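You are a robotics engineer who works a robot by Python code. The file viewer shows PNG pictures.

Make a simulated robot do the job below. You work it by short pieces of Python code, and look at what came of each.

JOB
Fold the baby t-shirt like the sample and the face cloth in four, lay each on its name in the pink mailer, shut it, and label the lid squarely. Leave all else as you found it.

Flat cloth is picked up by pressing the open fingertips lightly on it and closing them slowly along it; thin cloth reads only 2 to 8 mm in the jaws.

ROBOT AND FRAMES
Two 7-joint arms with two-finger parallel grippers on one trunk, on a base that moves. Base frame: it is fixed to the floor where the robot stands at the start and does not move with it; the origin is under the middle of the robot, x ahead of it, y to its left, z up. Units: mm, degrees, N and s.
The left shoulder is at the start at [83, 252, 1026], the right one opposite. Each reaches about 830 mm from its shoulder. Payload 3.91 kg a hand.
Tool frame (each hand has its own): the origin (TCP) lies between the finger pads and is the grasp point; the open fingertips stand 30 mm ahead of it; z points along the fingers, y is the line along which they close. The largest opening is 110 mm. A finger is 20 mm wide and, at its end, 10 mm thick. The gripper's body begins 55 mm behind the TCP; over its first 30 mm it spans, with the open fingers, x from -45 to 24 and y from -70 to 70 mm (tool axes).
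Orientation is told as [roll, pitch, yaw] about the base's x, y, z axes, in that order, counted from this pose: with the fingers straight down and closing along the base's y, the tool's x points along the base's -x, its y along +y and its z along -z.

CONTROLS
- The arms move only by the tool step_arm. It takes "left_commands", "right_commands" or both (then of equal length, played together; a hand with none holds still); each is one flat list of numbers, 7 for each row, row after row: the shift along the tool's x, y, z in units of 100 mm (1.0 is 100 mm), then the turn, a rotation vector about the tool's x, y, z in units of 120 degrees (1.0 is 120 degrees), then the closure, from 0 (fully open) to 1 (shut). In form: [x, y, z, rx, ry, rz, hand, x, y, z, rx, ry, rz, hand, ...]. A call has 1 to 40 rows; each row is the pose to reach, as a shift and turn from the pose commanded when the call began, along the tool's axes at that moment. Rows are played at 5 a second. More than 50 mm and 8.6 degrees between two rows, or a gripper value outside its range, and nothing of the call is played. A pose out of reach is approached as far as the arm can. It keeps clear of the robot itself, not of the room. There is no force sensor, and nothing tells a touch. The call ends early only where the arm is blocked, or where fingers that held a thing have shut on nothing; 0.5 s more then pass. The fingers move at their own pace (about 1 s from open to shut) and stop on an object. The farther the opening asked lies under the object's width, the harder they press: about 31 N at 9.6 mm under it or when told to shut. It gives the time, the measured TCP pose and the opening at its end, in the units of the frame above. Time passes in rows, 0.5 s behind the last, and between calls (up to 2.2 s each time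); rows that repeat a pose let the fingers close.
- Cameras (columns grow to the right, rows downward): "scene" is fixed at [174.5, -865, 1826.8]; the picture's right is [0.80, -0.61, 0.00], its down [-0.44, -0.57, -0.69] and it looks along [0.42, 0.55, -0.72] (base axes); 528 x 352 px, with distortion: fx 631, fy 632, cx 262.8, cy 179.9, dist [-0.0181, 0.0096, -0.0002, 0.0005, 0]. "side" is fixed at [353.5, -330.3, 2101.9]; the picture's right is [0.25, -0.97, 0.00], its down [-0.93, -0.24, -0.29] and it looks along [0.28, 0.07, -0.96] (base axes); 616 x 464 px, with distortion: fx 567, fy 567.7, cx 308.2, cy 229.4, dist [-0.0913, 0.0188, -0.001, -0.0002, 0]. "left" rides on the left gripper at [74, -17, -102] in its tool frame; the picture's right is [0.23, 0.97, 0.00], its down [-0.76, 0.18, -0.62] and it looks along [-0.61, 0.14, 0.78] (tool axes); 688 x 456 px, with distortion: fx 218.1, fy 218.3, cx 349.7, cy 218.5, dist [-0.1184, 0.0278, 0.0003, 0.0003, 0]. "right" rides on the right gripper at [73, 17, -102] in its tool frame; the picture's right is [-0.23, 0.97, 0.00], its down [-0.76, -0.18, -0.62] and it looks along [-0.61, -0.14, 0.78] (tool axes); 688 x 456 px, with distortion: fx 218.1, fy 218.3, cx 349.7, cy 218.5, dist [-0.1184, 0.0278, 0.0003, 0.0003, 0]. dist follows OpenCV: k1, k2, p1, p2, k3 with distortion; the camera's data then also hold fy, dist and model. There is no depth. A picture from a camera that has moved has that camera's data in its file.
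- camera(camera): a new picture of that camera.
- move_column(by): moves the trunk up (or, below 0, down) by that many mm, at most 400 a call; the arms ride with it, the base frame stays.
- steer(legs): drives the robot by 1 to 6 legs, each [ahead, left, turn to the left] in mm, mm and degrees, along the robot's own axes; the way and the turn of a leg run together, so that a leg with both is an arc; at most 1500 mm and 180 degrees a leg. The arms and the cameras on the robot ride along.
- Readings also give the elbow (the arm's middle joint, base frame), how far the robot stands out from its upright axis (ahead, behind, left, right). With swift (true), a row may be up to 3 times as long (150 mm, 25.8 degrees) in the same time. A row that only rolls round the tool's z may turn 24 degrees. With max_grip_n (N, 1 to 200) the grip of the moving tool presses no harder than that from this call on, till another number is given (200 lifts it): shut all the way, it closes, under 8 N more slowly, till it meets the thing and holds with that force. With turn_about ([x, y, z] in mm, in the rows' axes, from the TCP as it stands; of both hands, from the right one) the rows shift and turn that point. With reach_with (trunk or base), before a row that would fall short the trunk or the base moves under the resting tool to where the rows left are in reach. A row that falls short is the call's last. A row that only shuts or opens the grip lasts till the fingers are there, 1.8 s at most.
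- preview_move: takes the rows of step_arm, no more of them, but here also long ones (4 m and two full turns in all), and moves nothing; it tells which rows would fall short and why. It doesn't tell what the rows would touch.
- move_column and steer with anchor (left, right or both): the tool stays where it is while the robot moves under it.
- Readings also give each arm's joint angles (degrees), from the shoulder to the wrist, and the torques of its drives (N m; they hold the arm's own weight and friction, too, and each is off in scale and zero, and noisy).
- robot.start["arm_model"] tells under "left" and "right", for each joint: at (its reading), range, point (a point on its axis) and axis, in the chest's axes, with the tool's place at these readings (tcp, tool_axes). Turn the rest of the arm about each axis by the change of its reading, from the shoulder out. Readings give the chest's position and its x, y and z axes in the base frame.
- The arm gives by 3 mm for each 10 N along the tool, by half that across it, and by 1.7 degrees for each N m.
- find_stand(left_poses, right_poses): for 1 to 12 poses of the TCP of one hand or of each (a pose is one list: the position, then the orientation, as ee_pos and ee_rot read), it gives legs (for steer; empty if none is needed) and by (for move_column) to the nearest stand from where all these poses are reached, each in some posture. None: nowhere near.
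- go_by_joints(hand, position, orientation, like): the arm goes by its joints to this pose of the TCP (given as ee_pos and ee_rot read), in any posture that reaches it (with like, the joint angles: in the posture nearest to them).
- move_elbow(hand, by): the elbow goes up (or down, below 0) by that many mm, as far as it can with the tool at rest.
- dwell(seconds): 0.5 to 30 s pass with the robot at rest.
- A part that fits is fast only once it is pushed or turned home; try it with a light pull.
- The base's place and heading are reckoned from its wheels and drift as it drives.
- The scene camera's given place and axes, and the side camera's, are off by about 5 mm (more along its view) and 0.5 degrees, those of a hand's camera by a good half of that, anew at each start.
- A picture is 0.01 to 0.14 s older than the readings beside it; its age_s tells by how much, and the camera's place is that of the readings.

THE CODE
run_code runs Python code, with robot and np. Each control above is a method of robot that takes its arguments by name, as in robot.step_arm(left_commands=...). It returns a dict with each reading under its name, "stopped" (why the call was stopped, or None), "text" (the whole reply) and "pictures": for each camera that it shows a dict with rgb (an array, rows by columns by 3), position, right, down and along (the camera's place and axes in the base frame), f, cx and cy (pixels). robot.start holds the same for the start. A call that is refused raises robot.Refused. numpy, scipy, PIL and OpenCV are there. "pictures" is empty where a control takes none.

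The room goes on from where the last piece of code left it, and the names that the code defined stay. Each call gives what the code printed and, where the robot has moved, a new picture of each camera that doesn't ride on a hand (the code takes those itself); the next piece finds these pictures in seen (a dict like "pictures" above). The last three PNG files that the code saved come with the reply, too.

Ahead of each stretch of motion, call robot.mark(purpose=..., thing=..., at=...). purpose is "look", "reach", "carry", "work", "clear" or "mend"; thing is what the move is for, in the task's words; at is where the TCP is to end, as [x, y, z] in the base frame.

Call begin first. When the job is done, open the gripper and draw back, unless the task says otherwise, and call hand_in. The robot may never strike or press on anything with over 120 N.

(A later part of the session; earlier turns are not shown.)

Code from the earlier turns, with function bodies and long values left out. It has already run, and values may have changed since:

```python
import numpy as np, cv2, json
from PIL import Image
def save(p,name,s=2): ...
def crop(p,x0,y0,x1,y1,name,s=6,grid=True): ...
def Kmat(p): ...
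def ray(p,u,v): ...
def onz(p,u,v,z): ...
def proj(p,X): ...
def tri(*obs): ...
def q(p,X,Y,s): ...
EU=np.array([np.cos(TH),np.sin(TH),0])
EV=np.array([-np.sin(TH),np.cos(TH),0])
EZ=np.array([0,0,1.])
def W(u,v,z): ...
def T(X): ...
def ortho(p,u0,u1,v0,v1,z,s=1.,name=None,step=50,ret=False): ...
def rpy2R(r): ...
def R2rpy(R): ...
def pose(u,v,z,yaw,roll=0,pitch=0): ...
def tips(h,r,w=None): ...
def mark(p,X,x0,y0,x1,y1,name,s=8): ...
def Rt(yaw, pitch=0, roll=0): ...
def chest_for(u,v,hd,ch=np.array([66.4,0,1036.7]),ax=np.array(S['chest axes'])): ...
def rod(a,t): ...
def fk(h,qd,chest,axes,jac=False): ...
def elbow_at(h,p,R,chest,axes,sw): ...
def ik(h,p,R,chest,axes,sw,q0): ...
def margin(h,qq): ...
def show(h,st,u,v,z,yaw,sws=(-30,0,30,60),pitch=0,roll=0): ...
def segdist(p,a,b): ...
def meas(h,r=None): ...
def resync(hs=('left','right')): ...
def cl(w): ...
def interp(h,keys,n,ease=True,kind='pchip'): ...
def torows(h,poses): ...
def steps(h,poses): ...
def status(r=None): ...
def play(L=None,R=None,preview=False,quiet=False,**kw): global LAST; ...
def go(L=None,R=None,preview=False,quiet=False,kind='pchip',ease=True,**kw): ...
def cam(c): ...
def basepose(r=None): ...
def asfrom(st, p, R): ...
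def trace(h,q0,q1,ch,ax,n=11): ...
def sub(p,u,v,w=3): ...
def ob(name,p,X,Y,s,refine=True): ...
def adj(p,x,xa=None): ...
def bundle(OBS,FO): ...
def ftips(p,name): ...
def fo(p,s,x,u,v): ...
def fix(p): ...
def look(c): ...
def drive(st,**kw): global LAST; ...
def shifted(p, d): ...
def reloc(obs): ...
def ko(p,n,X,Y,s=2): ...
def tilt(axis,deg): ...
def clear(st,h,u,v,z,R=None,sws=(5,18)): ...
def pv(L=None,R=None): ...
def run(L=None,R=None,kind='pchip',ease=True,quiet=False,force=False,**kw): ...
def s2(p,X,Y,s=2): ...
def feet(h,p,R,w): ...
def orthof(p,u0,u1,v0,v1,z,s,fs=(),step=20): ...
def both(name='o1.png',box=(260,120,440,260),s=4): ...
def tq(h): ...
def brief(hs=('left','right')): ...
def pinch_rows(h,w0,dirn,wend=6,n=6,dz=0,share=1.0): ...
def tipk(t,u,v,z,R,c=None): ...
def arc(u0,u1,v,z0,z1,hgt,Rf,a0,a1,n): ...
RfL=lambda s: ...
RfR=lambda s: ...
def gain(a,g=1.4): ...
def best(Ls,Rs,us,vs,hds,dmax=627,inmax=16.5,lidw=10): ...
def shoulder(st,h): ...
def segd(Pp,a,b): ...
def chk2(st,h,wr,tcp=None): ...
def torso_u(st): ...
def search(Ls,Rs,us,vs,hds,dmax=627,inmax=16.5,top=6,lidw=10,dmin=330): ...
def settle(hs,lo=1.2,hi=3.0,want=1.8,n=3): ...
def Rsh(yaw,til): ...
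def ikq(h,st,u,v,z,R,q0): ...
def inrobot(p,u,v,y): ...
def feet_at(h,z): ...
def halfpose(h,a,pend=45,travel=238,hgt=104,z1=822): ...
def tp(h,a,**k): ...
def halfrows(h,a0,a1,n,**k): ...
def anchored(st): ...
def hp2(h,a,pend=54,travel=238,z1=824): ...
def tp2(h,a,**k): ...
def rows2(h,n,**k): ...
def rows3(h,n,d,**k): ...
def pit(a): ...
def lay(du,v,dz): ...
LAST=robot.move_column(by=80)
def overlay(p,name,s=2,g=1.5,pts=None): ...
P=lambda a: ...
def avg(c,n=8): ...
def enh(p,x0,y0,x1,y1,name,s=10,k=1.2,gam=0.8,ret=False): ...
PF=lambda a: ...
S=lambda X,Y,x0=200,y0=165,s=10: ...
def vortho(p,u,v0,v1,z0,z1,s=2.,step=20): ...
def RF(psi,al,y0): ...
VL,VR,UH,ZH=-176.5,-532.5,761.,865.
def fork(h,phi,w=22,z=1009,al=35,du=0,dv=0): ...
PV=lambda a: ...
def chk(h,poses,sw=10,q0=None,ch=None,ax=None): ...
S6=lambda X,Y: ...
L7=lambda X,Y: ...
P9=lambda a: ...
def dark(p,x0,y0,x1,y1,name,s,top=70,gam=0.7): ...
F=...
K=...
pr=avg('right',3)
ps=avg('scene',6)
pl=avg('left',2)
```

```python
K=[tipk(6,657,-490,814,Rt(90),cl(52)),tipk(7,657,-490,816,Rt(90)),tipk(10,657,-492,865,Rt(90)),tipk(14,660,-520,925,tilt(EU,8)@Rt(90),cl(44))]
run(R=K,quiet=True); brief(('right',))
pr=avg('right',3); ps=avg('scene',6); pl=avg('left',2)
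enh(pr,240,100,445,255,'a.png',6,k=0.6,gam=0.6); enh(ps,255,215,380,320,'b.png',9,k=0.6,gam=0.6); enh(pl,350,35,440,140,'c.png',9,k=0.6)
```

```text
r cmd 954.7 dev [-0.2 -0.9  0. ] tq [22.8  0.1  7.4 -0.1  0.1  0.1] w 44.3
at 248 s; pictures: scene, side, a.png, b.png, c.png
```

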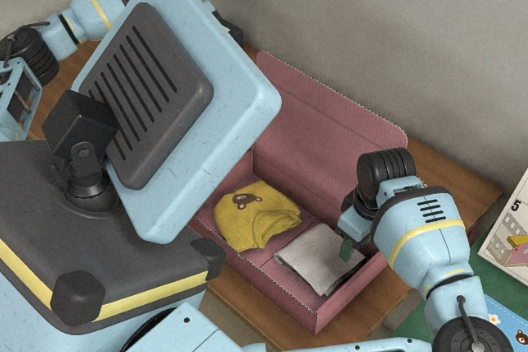

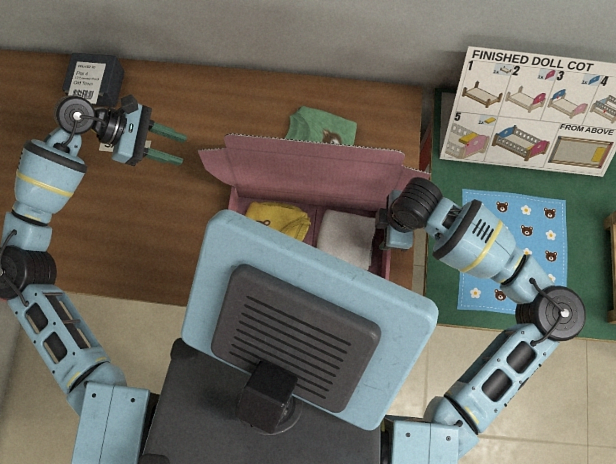

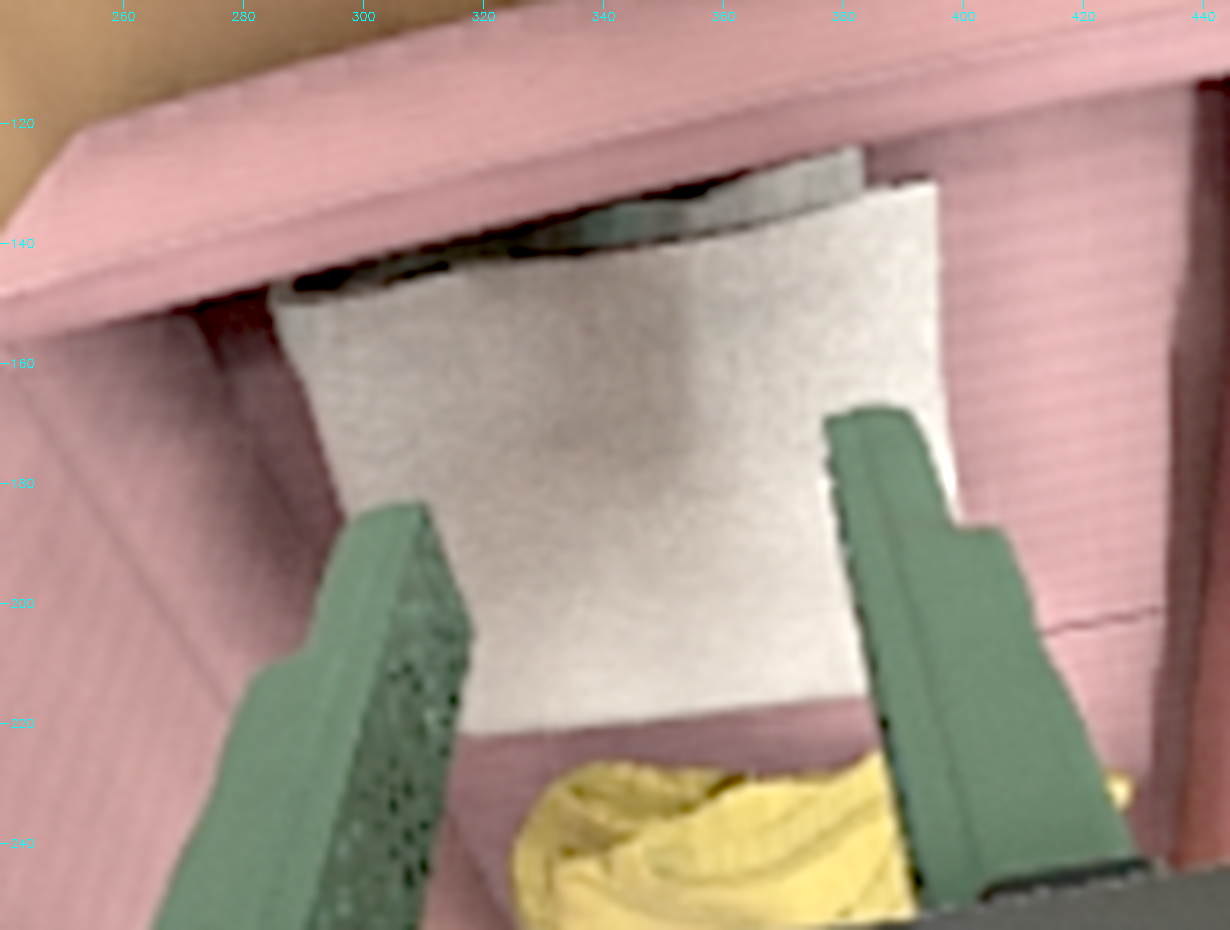

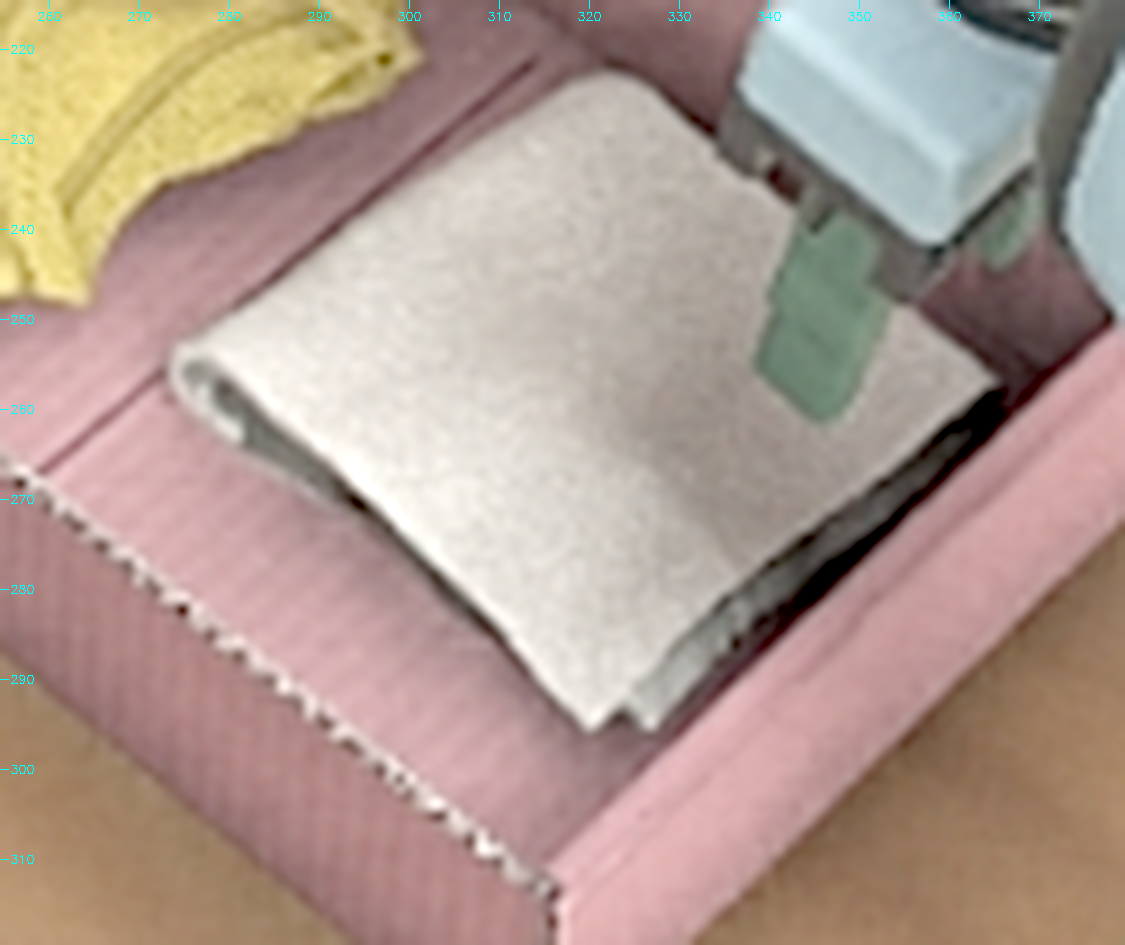

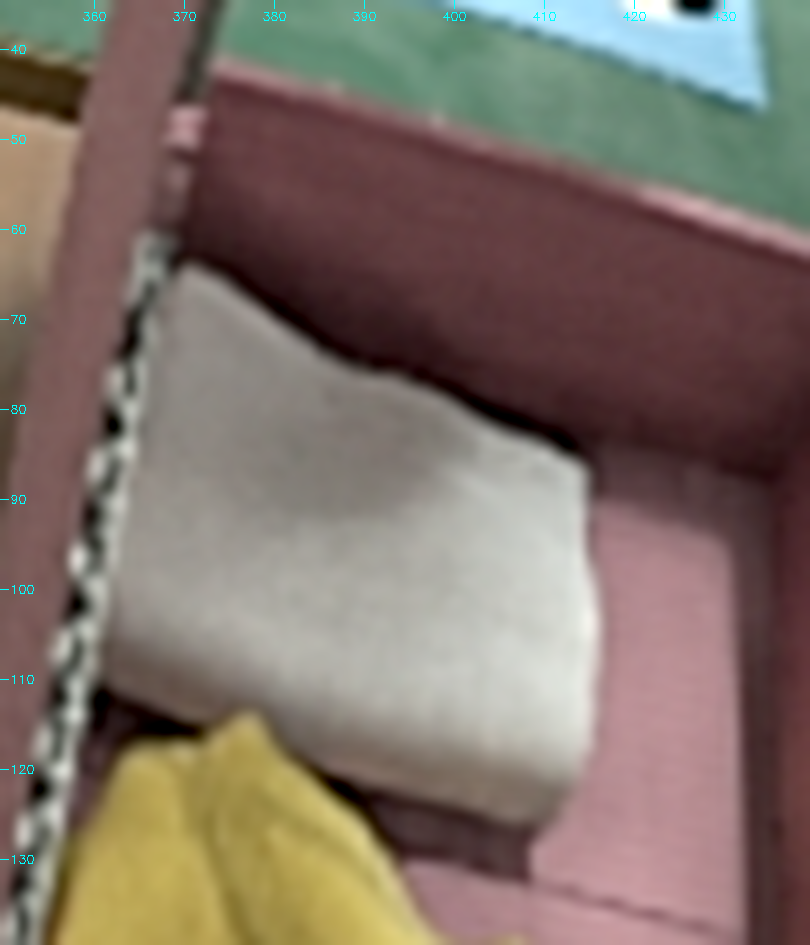

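```python
ps=avg('scene',12); pd=avg('side',5)
F={'topnear':[(pr,395,130),(ps,320,295.5),(pl,415,86)],'layer2near':[(pr,383,124),(ps,326.7,295.5)],'closedloop':[(pr,285,148),(ps,365.5,257.5),(pl,370,64)],'foldnear':[(ps,273.5,255.5),(pl,410,126)]}
for n,o in F.items():
    X,e=tri(*o); print(n,T(X),e)
print([T(onz(ps,309,285,z)) for z in (804,812)])
enh(ps,268,245,370,302,'a.png',13,k=0.7,gam=0.6)
Image.fromarray(np.hstack([gain(ortho(p,530,780,-560,-330,815,2.8,ret=True,step=20),1.3) for p in(pd,ps)])).save('b.png')
```

```text
topnear [ 605.5 -504.1  819.7] [1.4, 1.9, 1.1]
layer2near [ 617.8 -509.2  810. ] [0.1, 0.1]
closedloop [ 724.3 -517.9  833.7] [1.4, 1.5, 0.7]
foldnear [ 613.9 -377.2  817.8] [2.2, 2.2]
[array([ 615.8, -467.1,  804. ]), array([ 611.3, -470.4,  812. ])]
at 248 s; pictures: a.png, b.png
```

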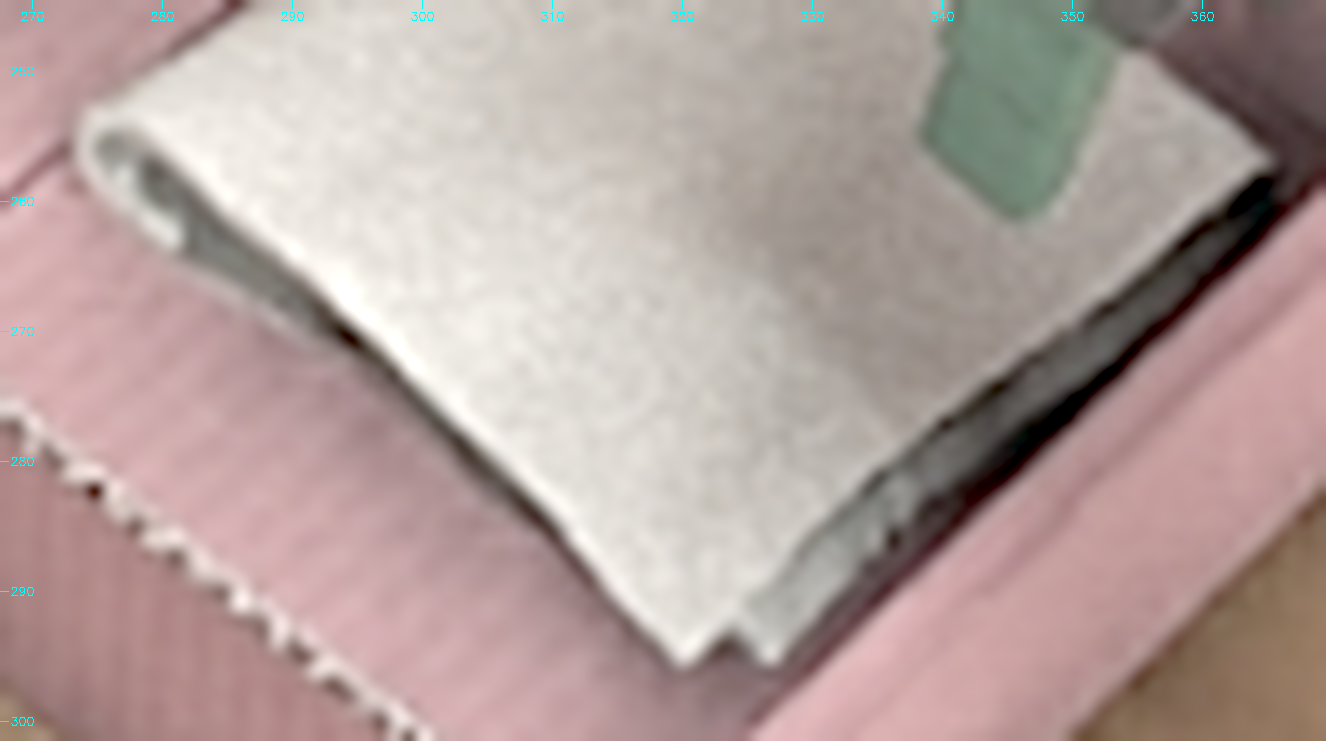

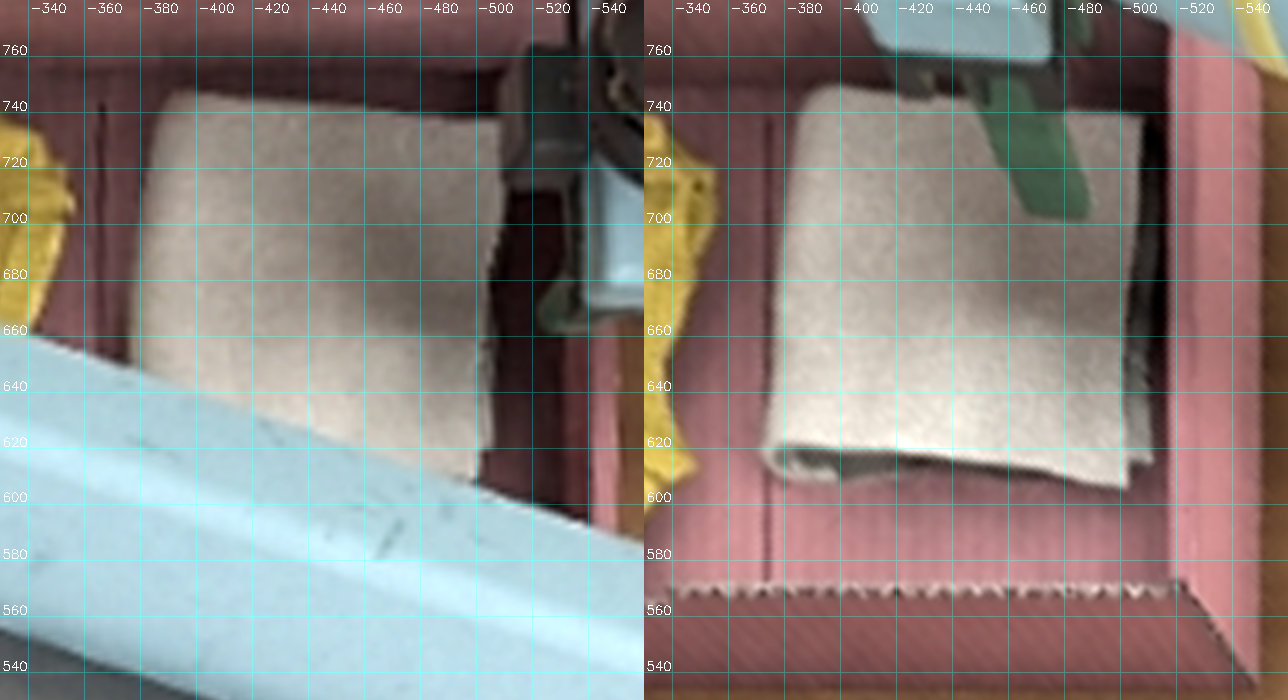

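```python
robot.mark(purpose='reach',thing='side wings of the mailer lid',at=[float(x) for x in fork('right',0)[0]])
Rk=[tipk(7,668,-625,1020,tilt(EU,36)@Rt(90),cl(40)),(13,*fork('right',0,80,1050,du=-2),cl(36)),(19,*fork('right',0,du=-2),cl(24))]
Lk=[(13,None,None,None),(19,*fork('left',0),cl(24))]
run(L=Lk,R=Rk)
pl,pr=both('a.png',(280,110,420,260),4)
ps=avg('scene',2); pd=avg('side',2)
enh(pd,130,100,520,230,'b.png',3,k=0.4)
```

```text
left T [ 761.4 -131.1 1025.9] dev [ 0.4 -1.2 -0.3] rotdev [ 0.1 -0.1 -0.1] w 23.8 elb [ 484.  144. 1076.] q [112.4, 47.2, -71.1, 77.8, -49.9, 74.4, -62.9] tq [15.94, 1.77, 7.58, 1.12, 0.78, -0.19, 0.0]
right T [ 759.6 -580.  1025.9] dev [ 0.6 -0.9 -0.3] rotdev [-0.   0.1 -0.2] w 23.5 elb [ 469. -824. 1080.] q [113.0, 50.8, -71.9, 74.8, 132.8, -78.5, -67.4] tq [26.58, 0.97, 7.17, 0.87, 0.56, 0.35, 0.06]
t 252.2 base [214.6, -303.1, 8.6] out [650.0, 300.0, 550.0, 560.0] chest [267.5, -295.1, 1108.2] stopped None
at 252 s; pictures: scene, side, a.png, b.png
```

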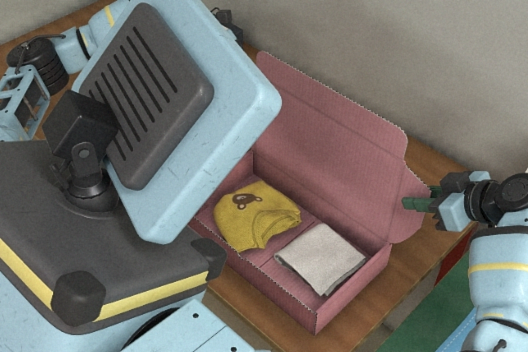

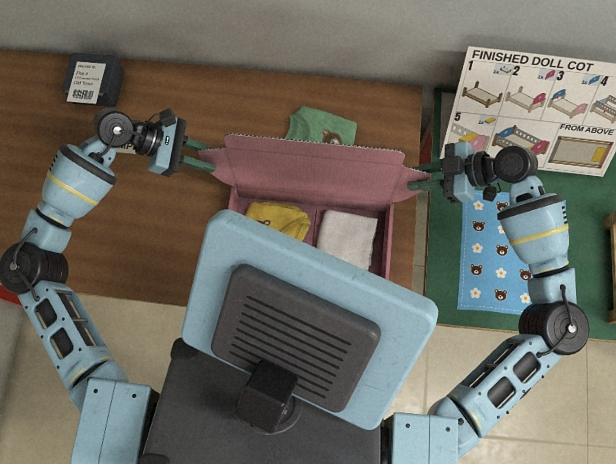

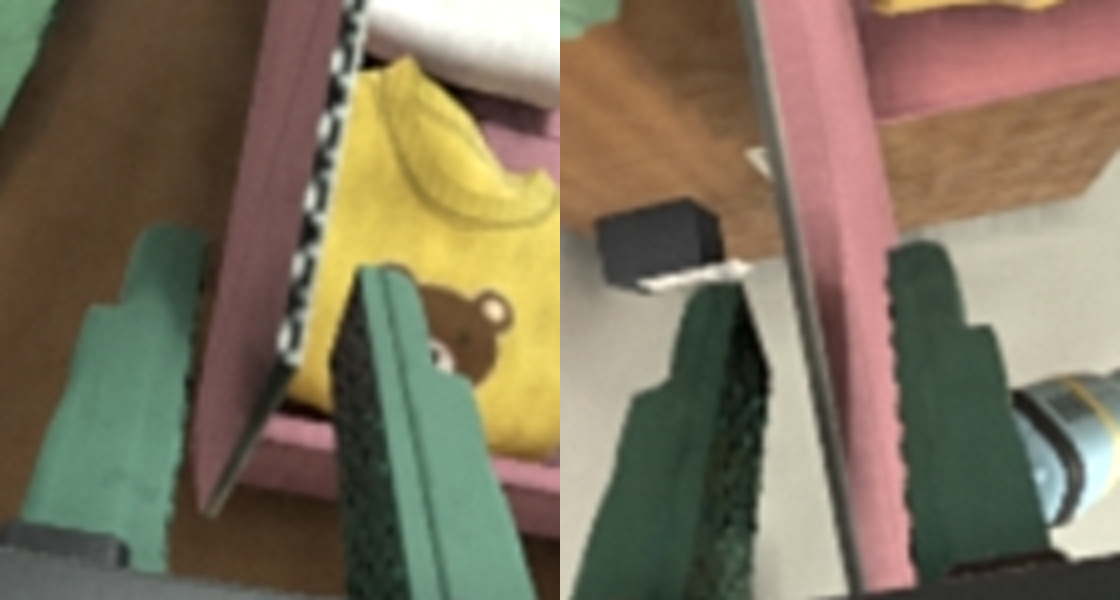

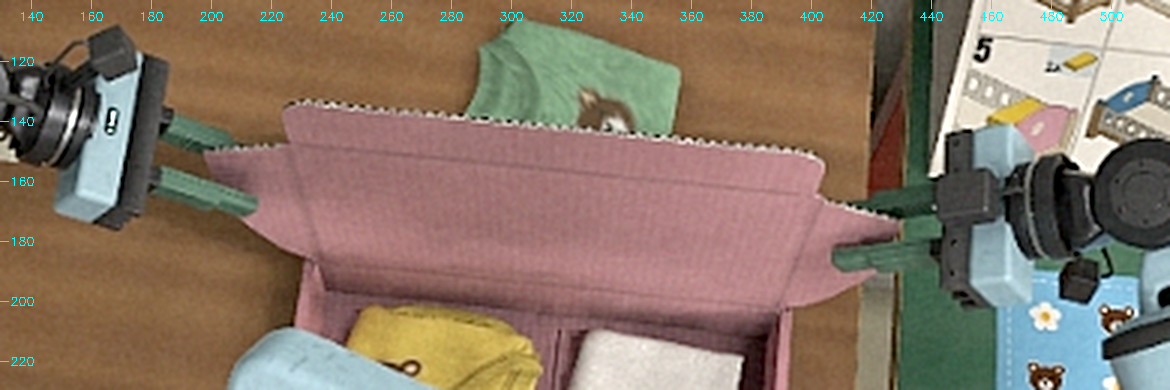

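```python
def onplane(p,x,y,n,d):
    o,dd=ray(p,x,y); return o+dd*(d-o@n)/(dd@n)
print('L tip',T(onz(pl,352.1,200.1,1052)),T(onplane(pl,352.1,200.1,EV,-117.5)))
print('L lower corner',T(onplane(pl,280+210/4,110+514/4,EV,-117.5)))
for X,Y in((752,30),(795,290),(850,560)):
    print('R edge',T(onplane(pr,280+(X-560+.5)/4-.5,110+(Y+.5)/4-.5,EV,-591.5)))
for h,p in(('left',pl),('right',pr)):
    P_,R_=meas(h); w=LAST[h+'_width']
    print(h,[proj(p,P_+R_@np.array([10,s*w/2,30]))[0].round(1) for s in(-1,1)])
print('obs left tips',(280+205/4,110+235/4),(280+360/4,110+267/4),'right',(280+(742-560)/4,110+283/4),(280+(890-560)/4,110+245/4))
```

```text
L tip [ 762.6 -127.8 1052. ] [ 766.4 -117.5 1077.7]
L lower corner [ 765.3 -117.5 1011.9]
R edge [ 757.1 -591.5  972.3]
R edge [ 757.9 -591.5 1007.6]
R edge [ 757.4 -591.5 1044.4]
left [array([331.3, 167.1]), array([367.6, 174.7])]
right [array([325.3, 179.7]), array([359.4, 172.5])]
obs left tips (331.25, 168.75) (370.0, 176.75) right (325.5, 180.75) (362.5, 171.25)
at 252 s; pictures: none, as the robot has not moved
```

```python
def Rv(deg): return tilt(EV,deg)
def lidmodel(beta=0,phL=0,phR=0,fl=0,off=(0,0,0),yaw=0):
    """beta: lid tilt toward robot; returns polylines in base frame"""
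    b=np.radians(beta); er=-np.sin(b)*EU+np.cos(b)*EZ; en=-np.cos(b)*EU-np.sin(b)*EZ; H=W(762,0,865)
    P=lambda r,v,n=0:H+er*r+EV*v+en*n
    out=[[P(0,VL),P(214,VL),P(214,VR),P(0,VR),P(0,VL)]]
    for V0,s,ph in((VL,1,phL),(VR,-1,phR)):
        a=np.radians(ph); out.append([P(r,V0+s*w*np.cos(a),w*np.sin(a)) for r,w in((3,3),(8,15),(30,35),(60,49),(93,59),(188,59),(208,2))])
    a=np.radians(fl); out.append([P(214+d*np.cos(a),v,d*np.sin(a)) for d,v in((0,-180.5),(45,-180.5),(58,-186),(63,-199),(63,-509),(58,-522),(45,-527.5),(0,-527.5))])
    out.append([W(763,-165,867),W(542.5,-165,867),W(542.5,-543.5,867),W(763,-543.5,867)])
    out.append([W(763,-165,867),W(763,-165,798),W(542.5,-165,798),W(542.5,-165,867)]); out.append([W(763,-543.5,867),W(763,-543.5,798),W(542.5,-543.5,798),W(542.5,-543.5,867)])
    c=W(652,-354,0); Rz=tilt(EZ,yaw)
    return [(np.array(l)-c)@Rz.T+c+W(*off) for l in out]
def drawm(p,lines,box=None,s=2,g=1.3,col=(0,255,0)):
    x0,y0,x1,y1=box or (0,0,p['rgb'].shape[1],p['rgb'].shape[0])
    a=cv2.resize(gain(p['rgb'][y0:y1,x0:x1],g),None,fx=s,fy=s,interpolation=cv2.INTER_CUBIC)
    for l in lines:
        for A,B in zip(l[:-1],l[1:]):
            X=np.linspace(A,B,max(2,int(np.linalg.norm(B-A)/6))); c=X-p['position']; dz=c@p['along']; ok=(dz>10)&(np.hypot(c@p['right'],c@p['down'])<2.2*dz)
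            for x,y in proj(p,X)[ok]: cv2.circle(a,(int((x-x0+.5)*s),int((y-y0+.5)*s)),1,col,-1)
    return a
Image.fromarray(drawm(pl,lidmodel(),(250,0,520,280),4)).save('a.png'); Image.fromarray(drawm(pr,lidmodel(),(250,0,520,280),4)).save('b.png')
print('L lower',T(onz(pl,332.5,238.5,958)))
```

```text
L lower [ 761. -128.  958.]
at 252 s; pictures: a.png, b.png
```

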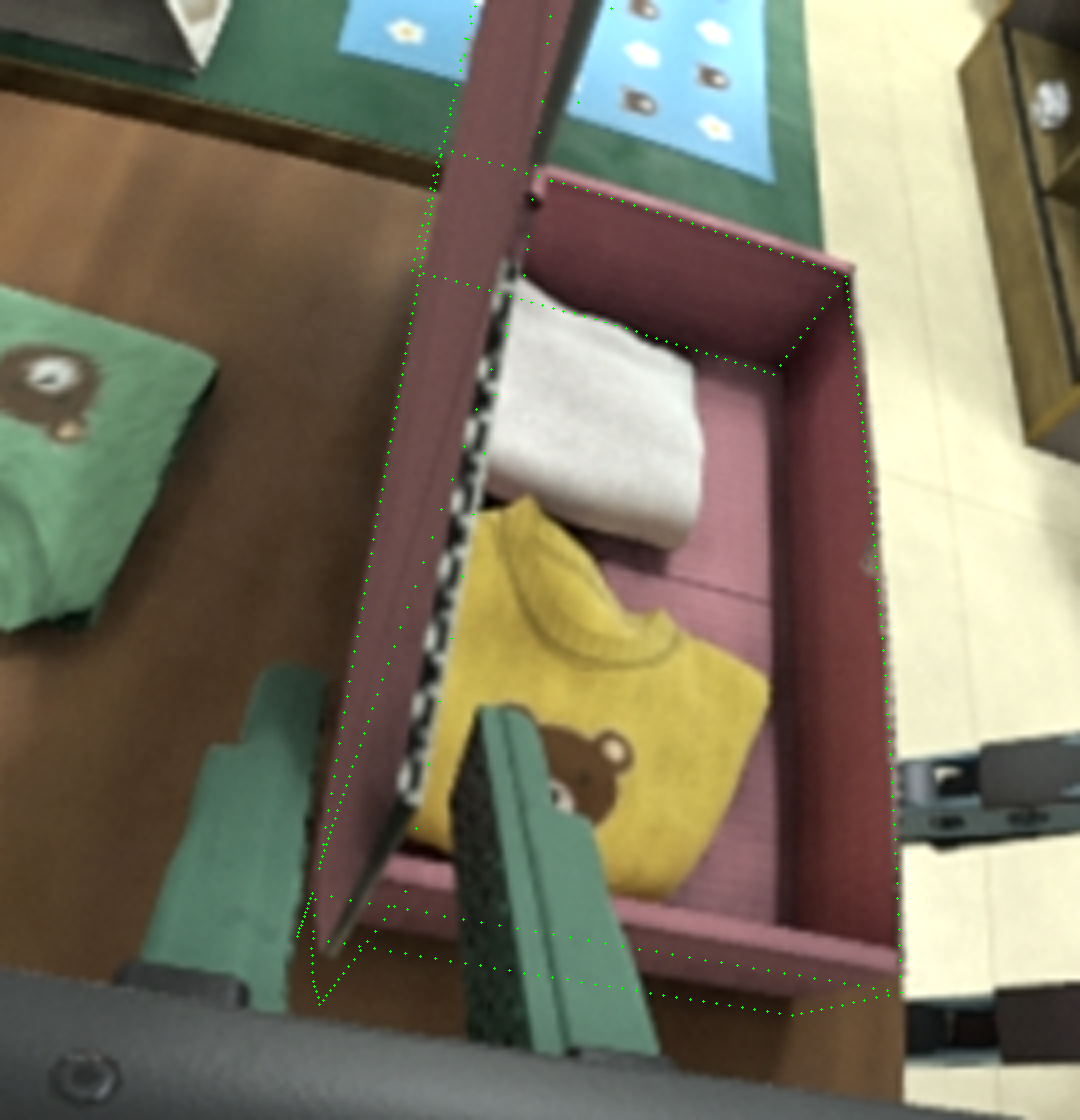

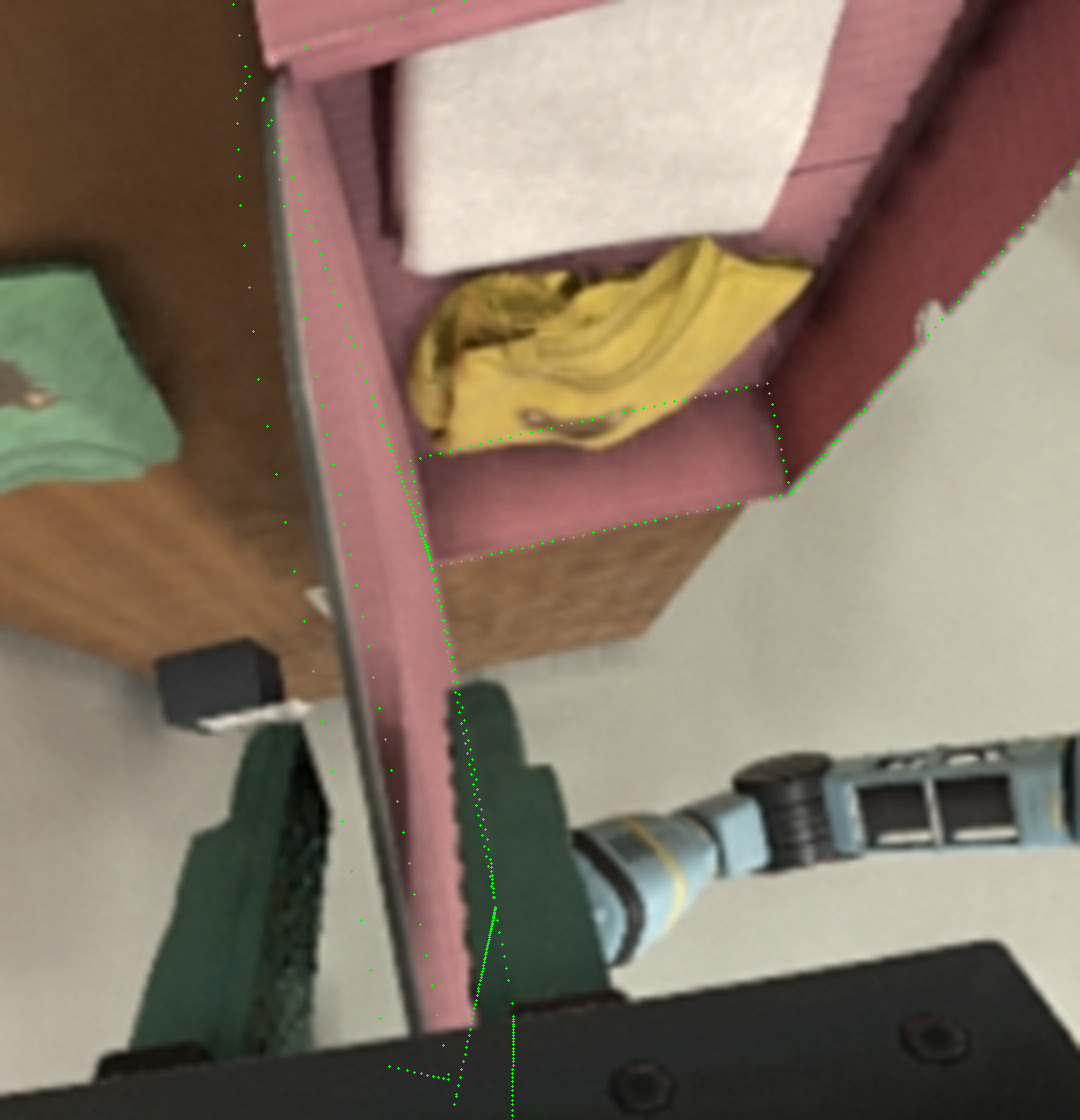

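```python
OF={'left':dict(du=0.5,dv=-9.5),'right':dict(du=-3.5,dv=0.8)}
def swing(h,phs,c,**k): return [(*fork(h,f,**OF[h],**k),c) for f in phs]
robot.mark(purpose='work',thing='fold the side wings of the mailer lid in',at=[float(x) for x in fork('right',100,**OF['right'])[0]])
phs=[0,0,2,6]+list(np.linspace(13,90,11))+[96,100]
cs=[cl(14),cl(10)]+[cl(10)]*(len(phs)-2)
PL=[(p,R,c) for (p,R,_),c in zip(swing('left',phs,0),cs)]; PR=[(p,R,c) for (p,R,_),c in zip(swing('right',phs,0),cs)]
play(PL,PR,preview=True)
play(PL,PR)
pl,pr=both('a.png',(230,60,470,270),3)
ps=avg('scene',2); pd=avg('side',2)
save(ps,'b.png',2); enh(pd,150,90,480,270,'c.png',4,k=0.4)
```

```text
steps [(np.float64(9.5), np.float64(7.7)), (np.float64(6.3), np.float64(7.7))] every row is in reach
left T [ 715.7 -194.2 1027.3] dev [ 0.1 -0.1  1.1] rotdev [-0.2 -0.2 -0.3] w 10.0 elb [ 526.   86. 1120.] q [123.8, 35.0, -87.2, 123.6, -139.5, 98.3, 93.1] tq [13.2, -1.6, 6.85, 0.1, -0.47, -0.43, 0.08]
right T [ 711.5 -524.3 1026.1] dev [-0.1 -0.7 -0.1] rotdev [ 0.3 -0.   0.4] w 10.5 elb [ 493. -800. 1107.] q [121.0, 45.2, -84.0, 128.2, 39.7, -94.9, 88.0] tq [22.14, -0.73, 6.96, -0.16, -0.59, 0.45, 0.06]
t 256.2 base [214.6, -303.1, 8.6] out [580.0, 300.0, 480.0, 530.0] chest [267.4, -295.0, 1108.7] stopped None
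at 256 s; pictures: scene, side, a.png, b.png, c.png
```

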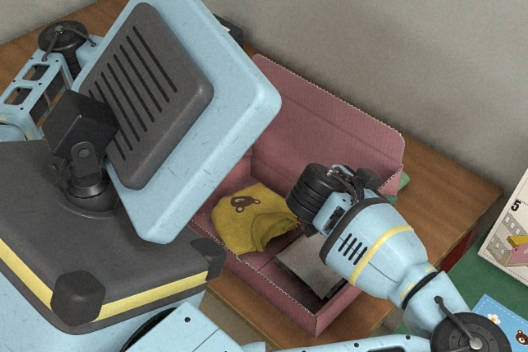

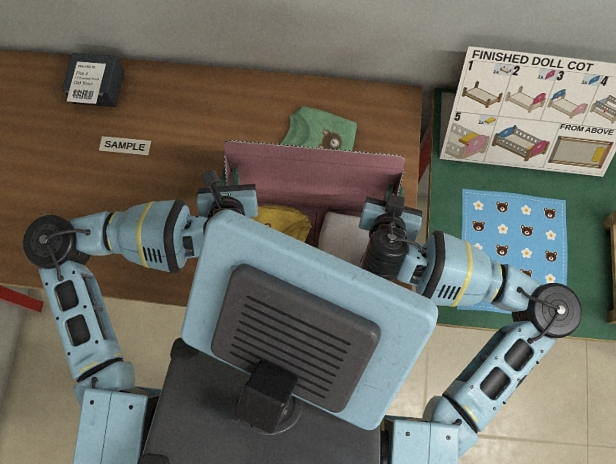

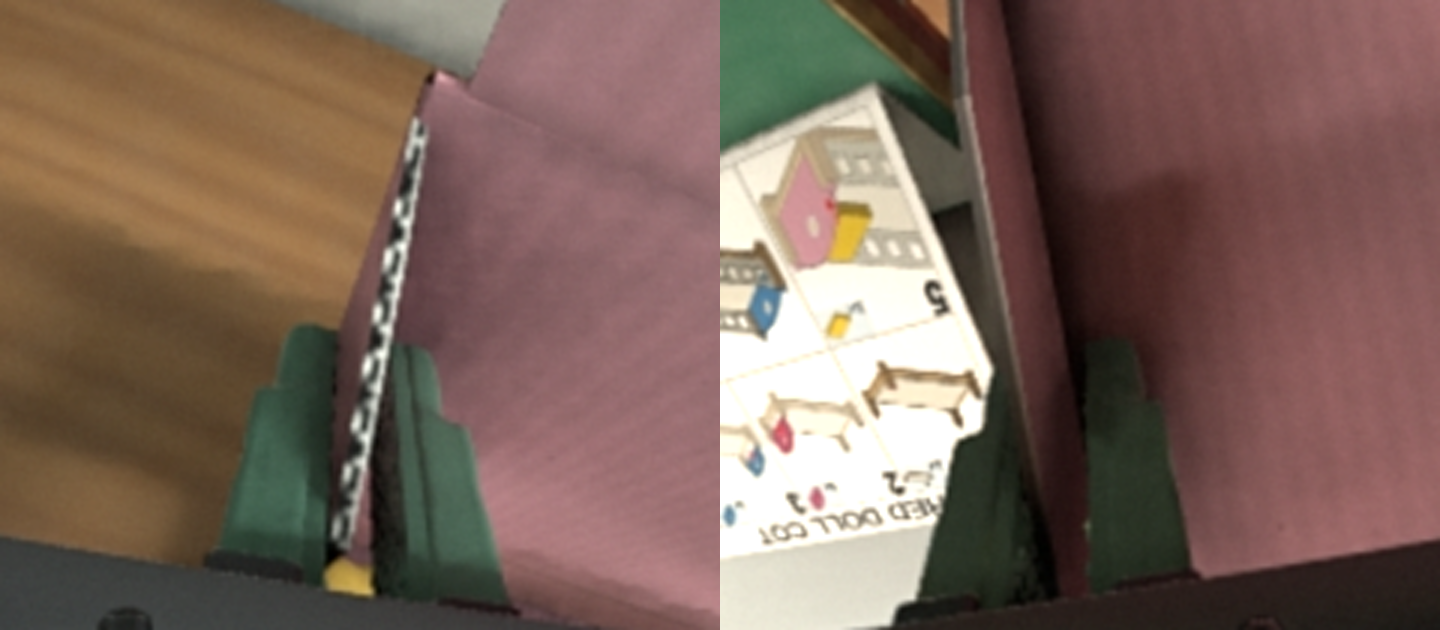

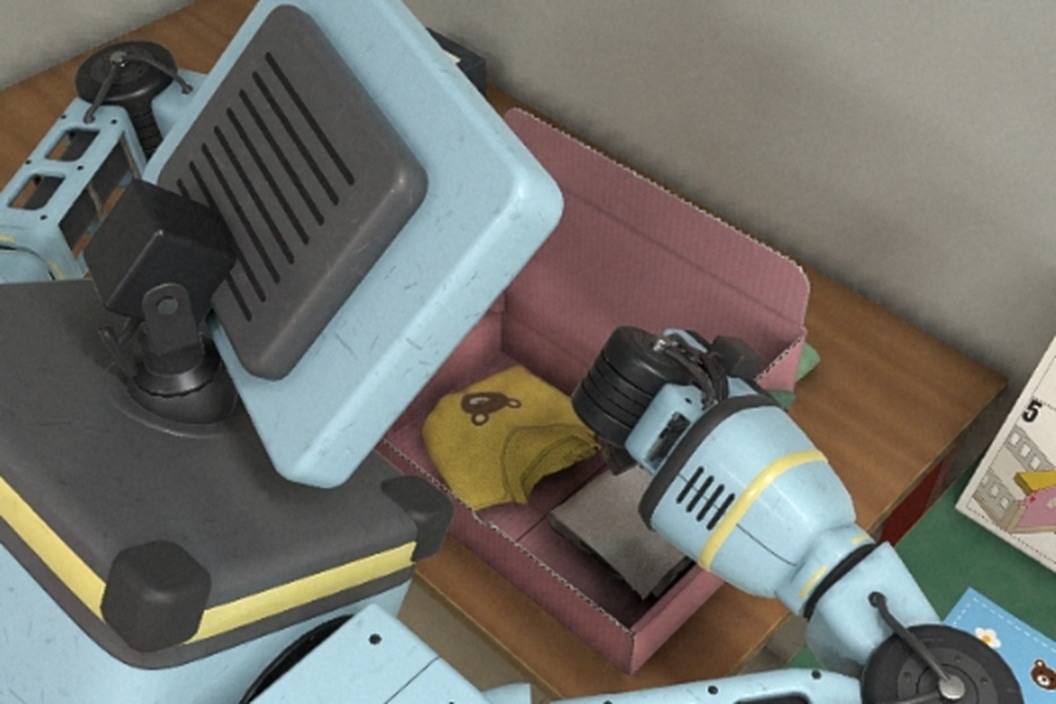

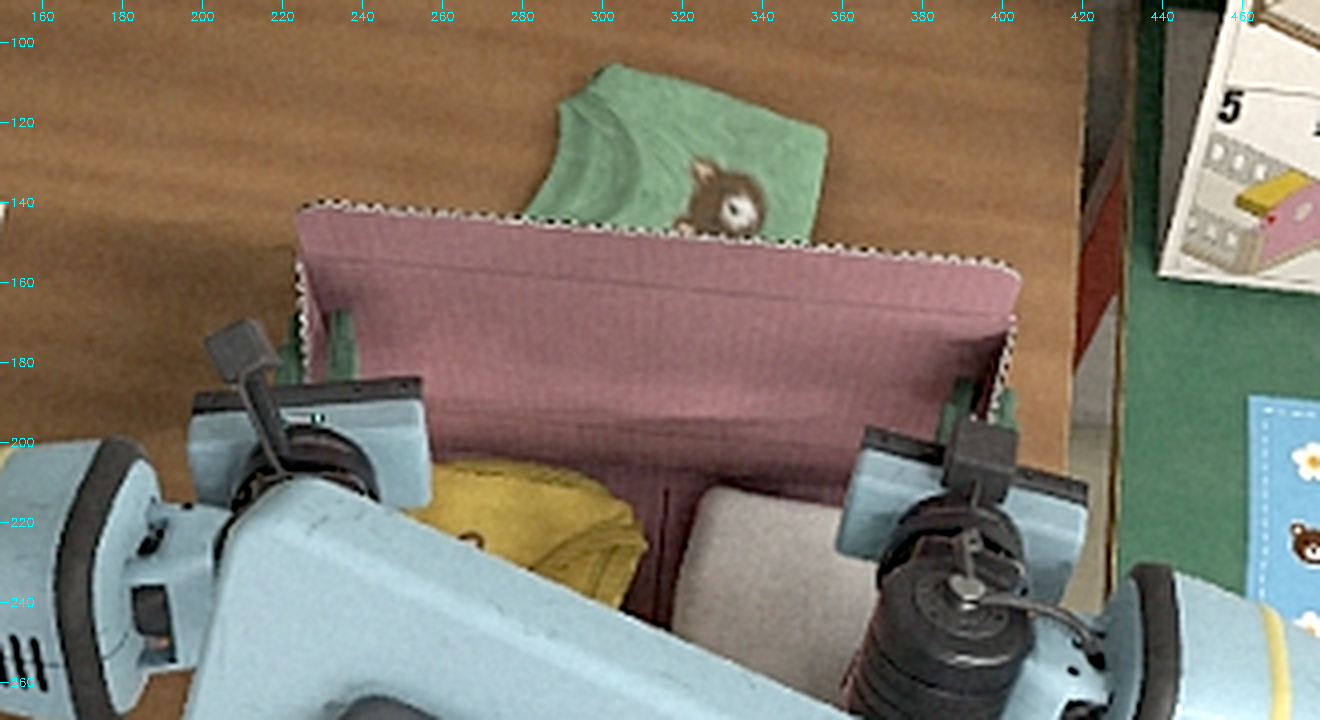

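```python
ps0,pd0=ps,pd
run(L=[(2,None,None,cl(44)),(4,None,None,cl(44))],R=[(2,None,None,cl(44)),(4,None,None,cl(44))],quiet=True); brief()
pl,pr=both('a.png',(230,60,470,270),3)
ps=avg('scene',2); pd=avg('side',2)
Image.fromarray(np.vstack([drawm(p,lidmodel(0,90,90),(190,110,440,270),4) for p in(pd0,pd)])).save('b.png')
Image.fromarray(np.hstack([drawm(p,lidmodel(0,90,90),(180,40,420,345),3) for p in(ps0,ps)])).save('c.png')
```

```text
l cmd 1026.2 dev [-0.2 -0.5  0.6] tq [13.7 -0.5  7.1 -0.3 -0.7  0.1] w 44.3 | r cmd 1026.2 dev [ 0.2 -1.1 -0.2] tq [22.1 -0.2  7.   0.5 -0.6  0.3] w 44.0
at 258 s; pictures: scene, side, a.png, b.png, c.png
```

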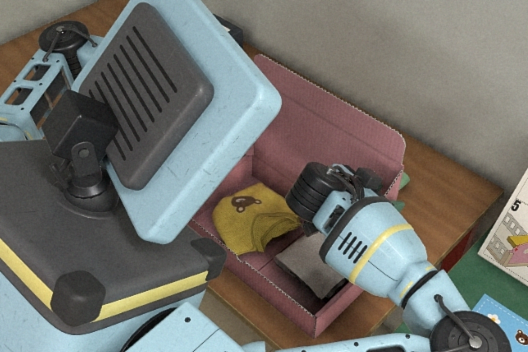

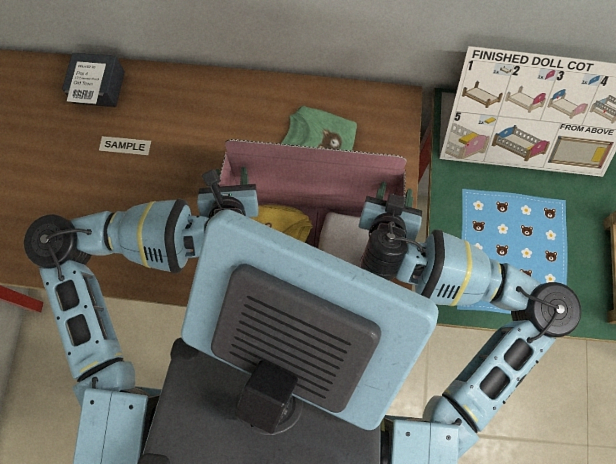

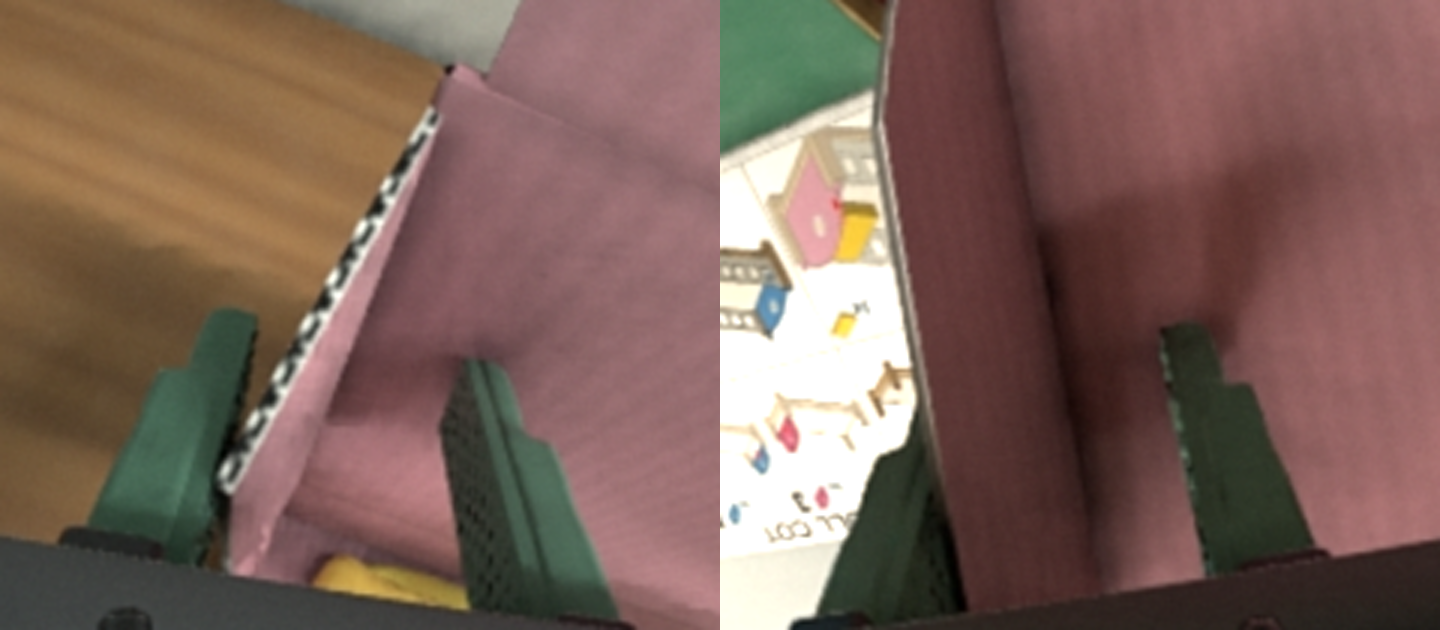

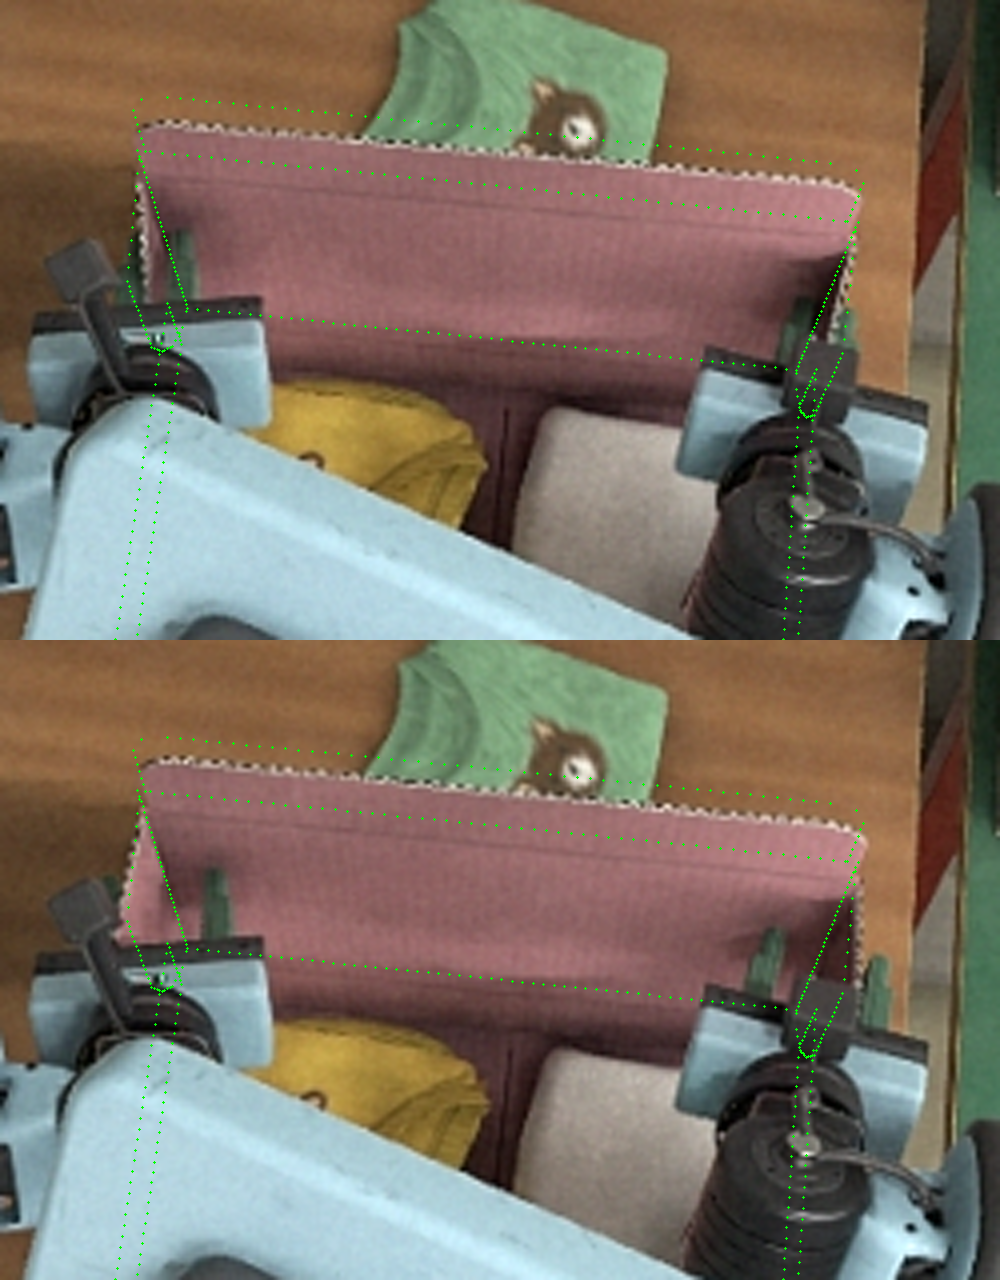

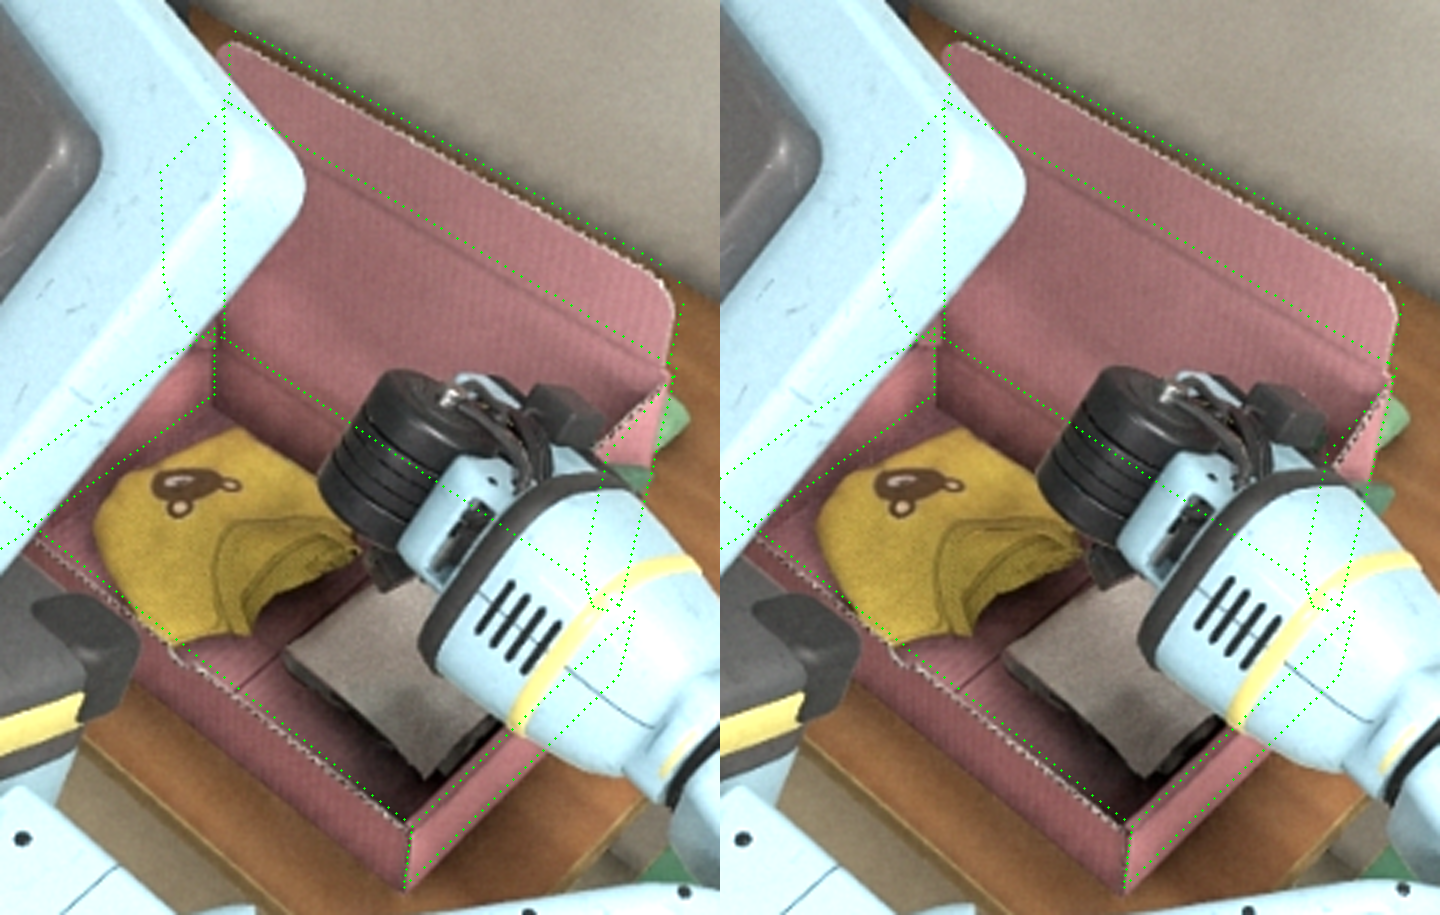

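```python
run(L=[(2,None,None,cl(84)),(4,None,None,cl(84))],R=[(2,None,None,cl(84)),(4,None,None,cl(84))],quiet=True); brief()
pl,pr=both('a.png',(210,40,470,270),2)
ps=avg('scene',2); pd=avg('side',3)
Image.fromarray(drawm(pd,lidmodel(1.5,60,60,off=(-5.5,-1,0)),(190,110,440,270),5)).save('b.png')
Image.fromarray(np.hstack([drawm(pl,lidmodel(1.5,60,60,off=(-5.5,-11,0)),(230,20,470,280),3),drawm(pr,lidmodel(1.5,60,60,off=(-9.5,-1,0)),(210,20,450,280),3)])).save('c.png')
```

```text
l cmd 1026.2 dev [-0.2 -0.4  0.6] tq [13.7  0.3  7.2 -0.3 -0.7  0.1] w 83.7 | r cmd 1026.2 dev [ 0.3 -1.1  0.1] tq [21.7 -0.2  6.8 -0.1 -0.5  0.1] w 84.0
at 259 s; pictures: scene, side, a.png, b.png, c.png
```

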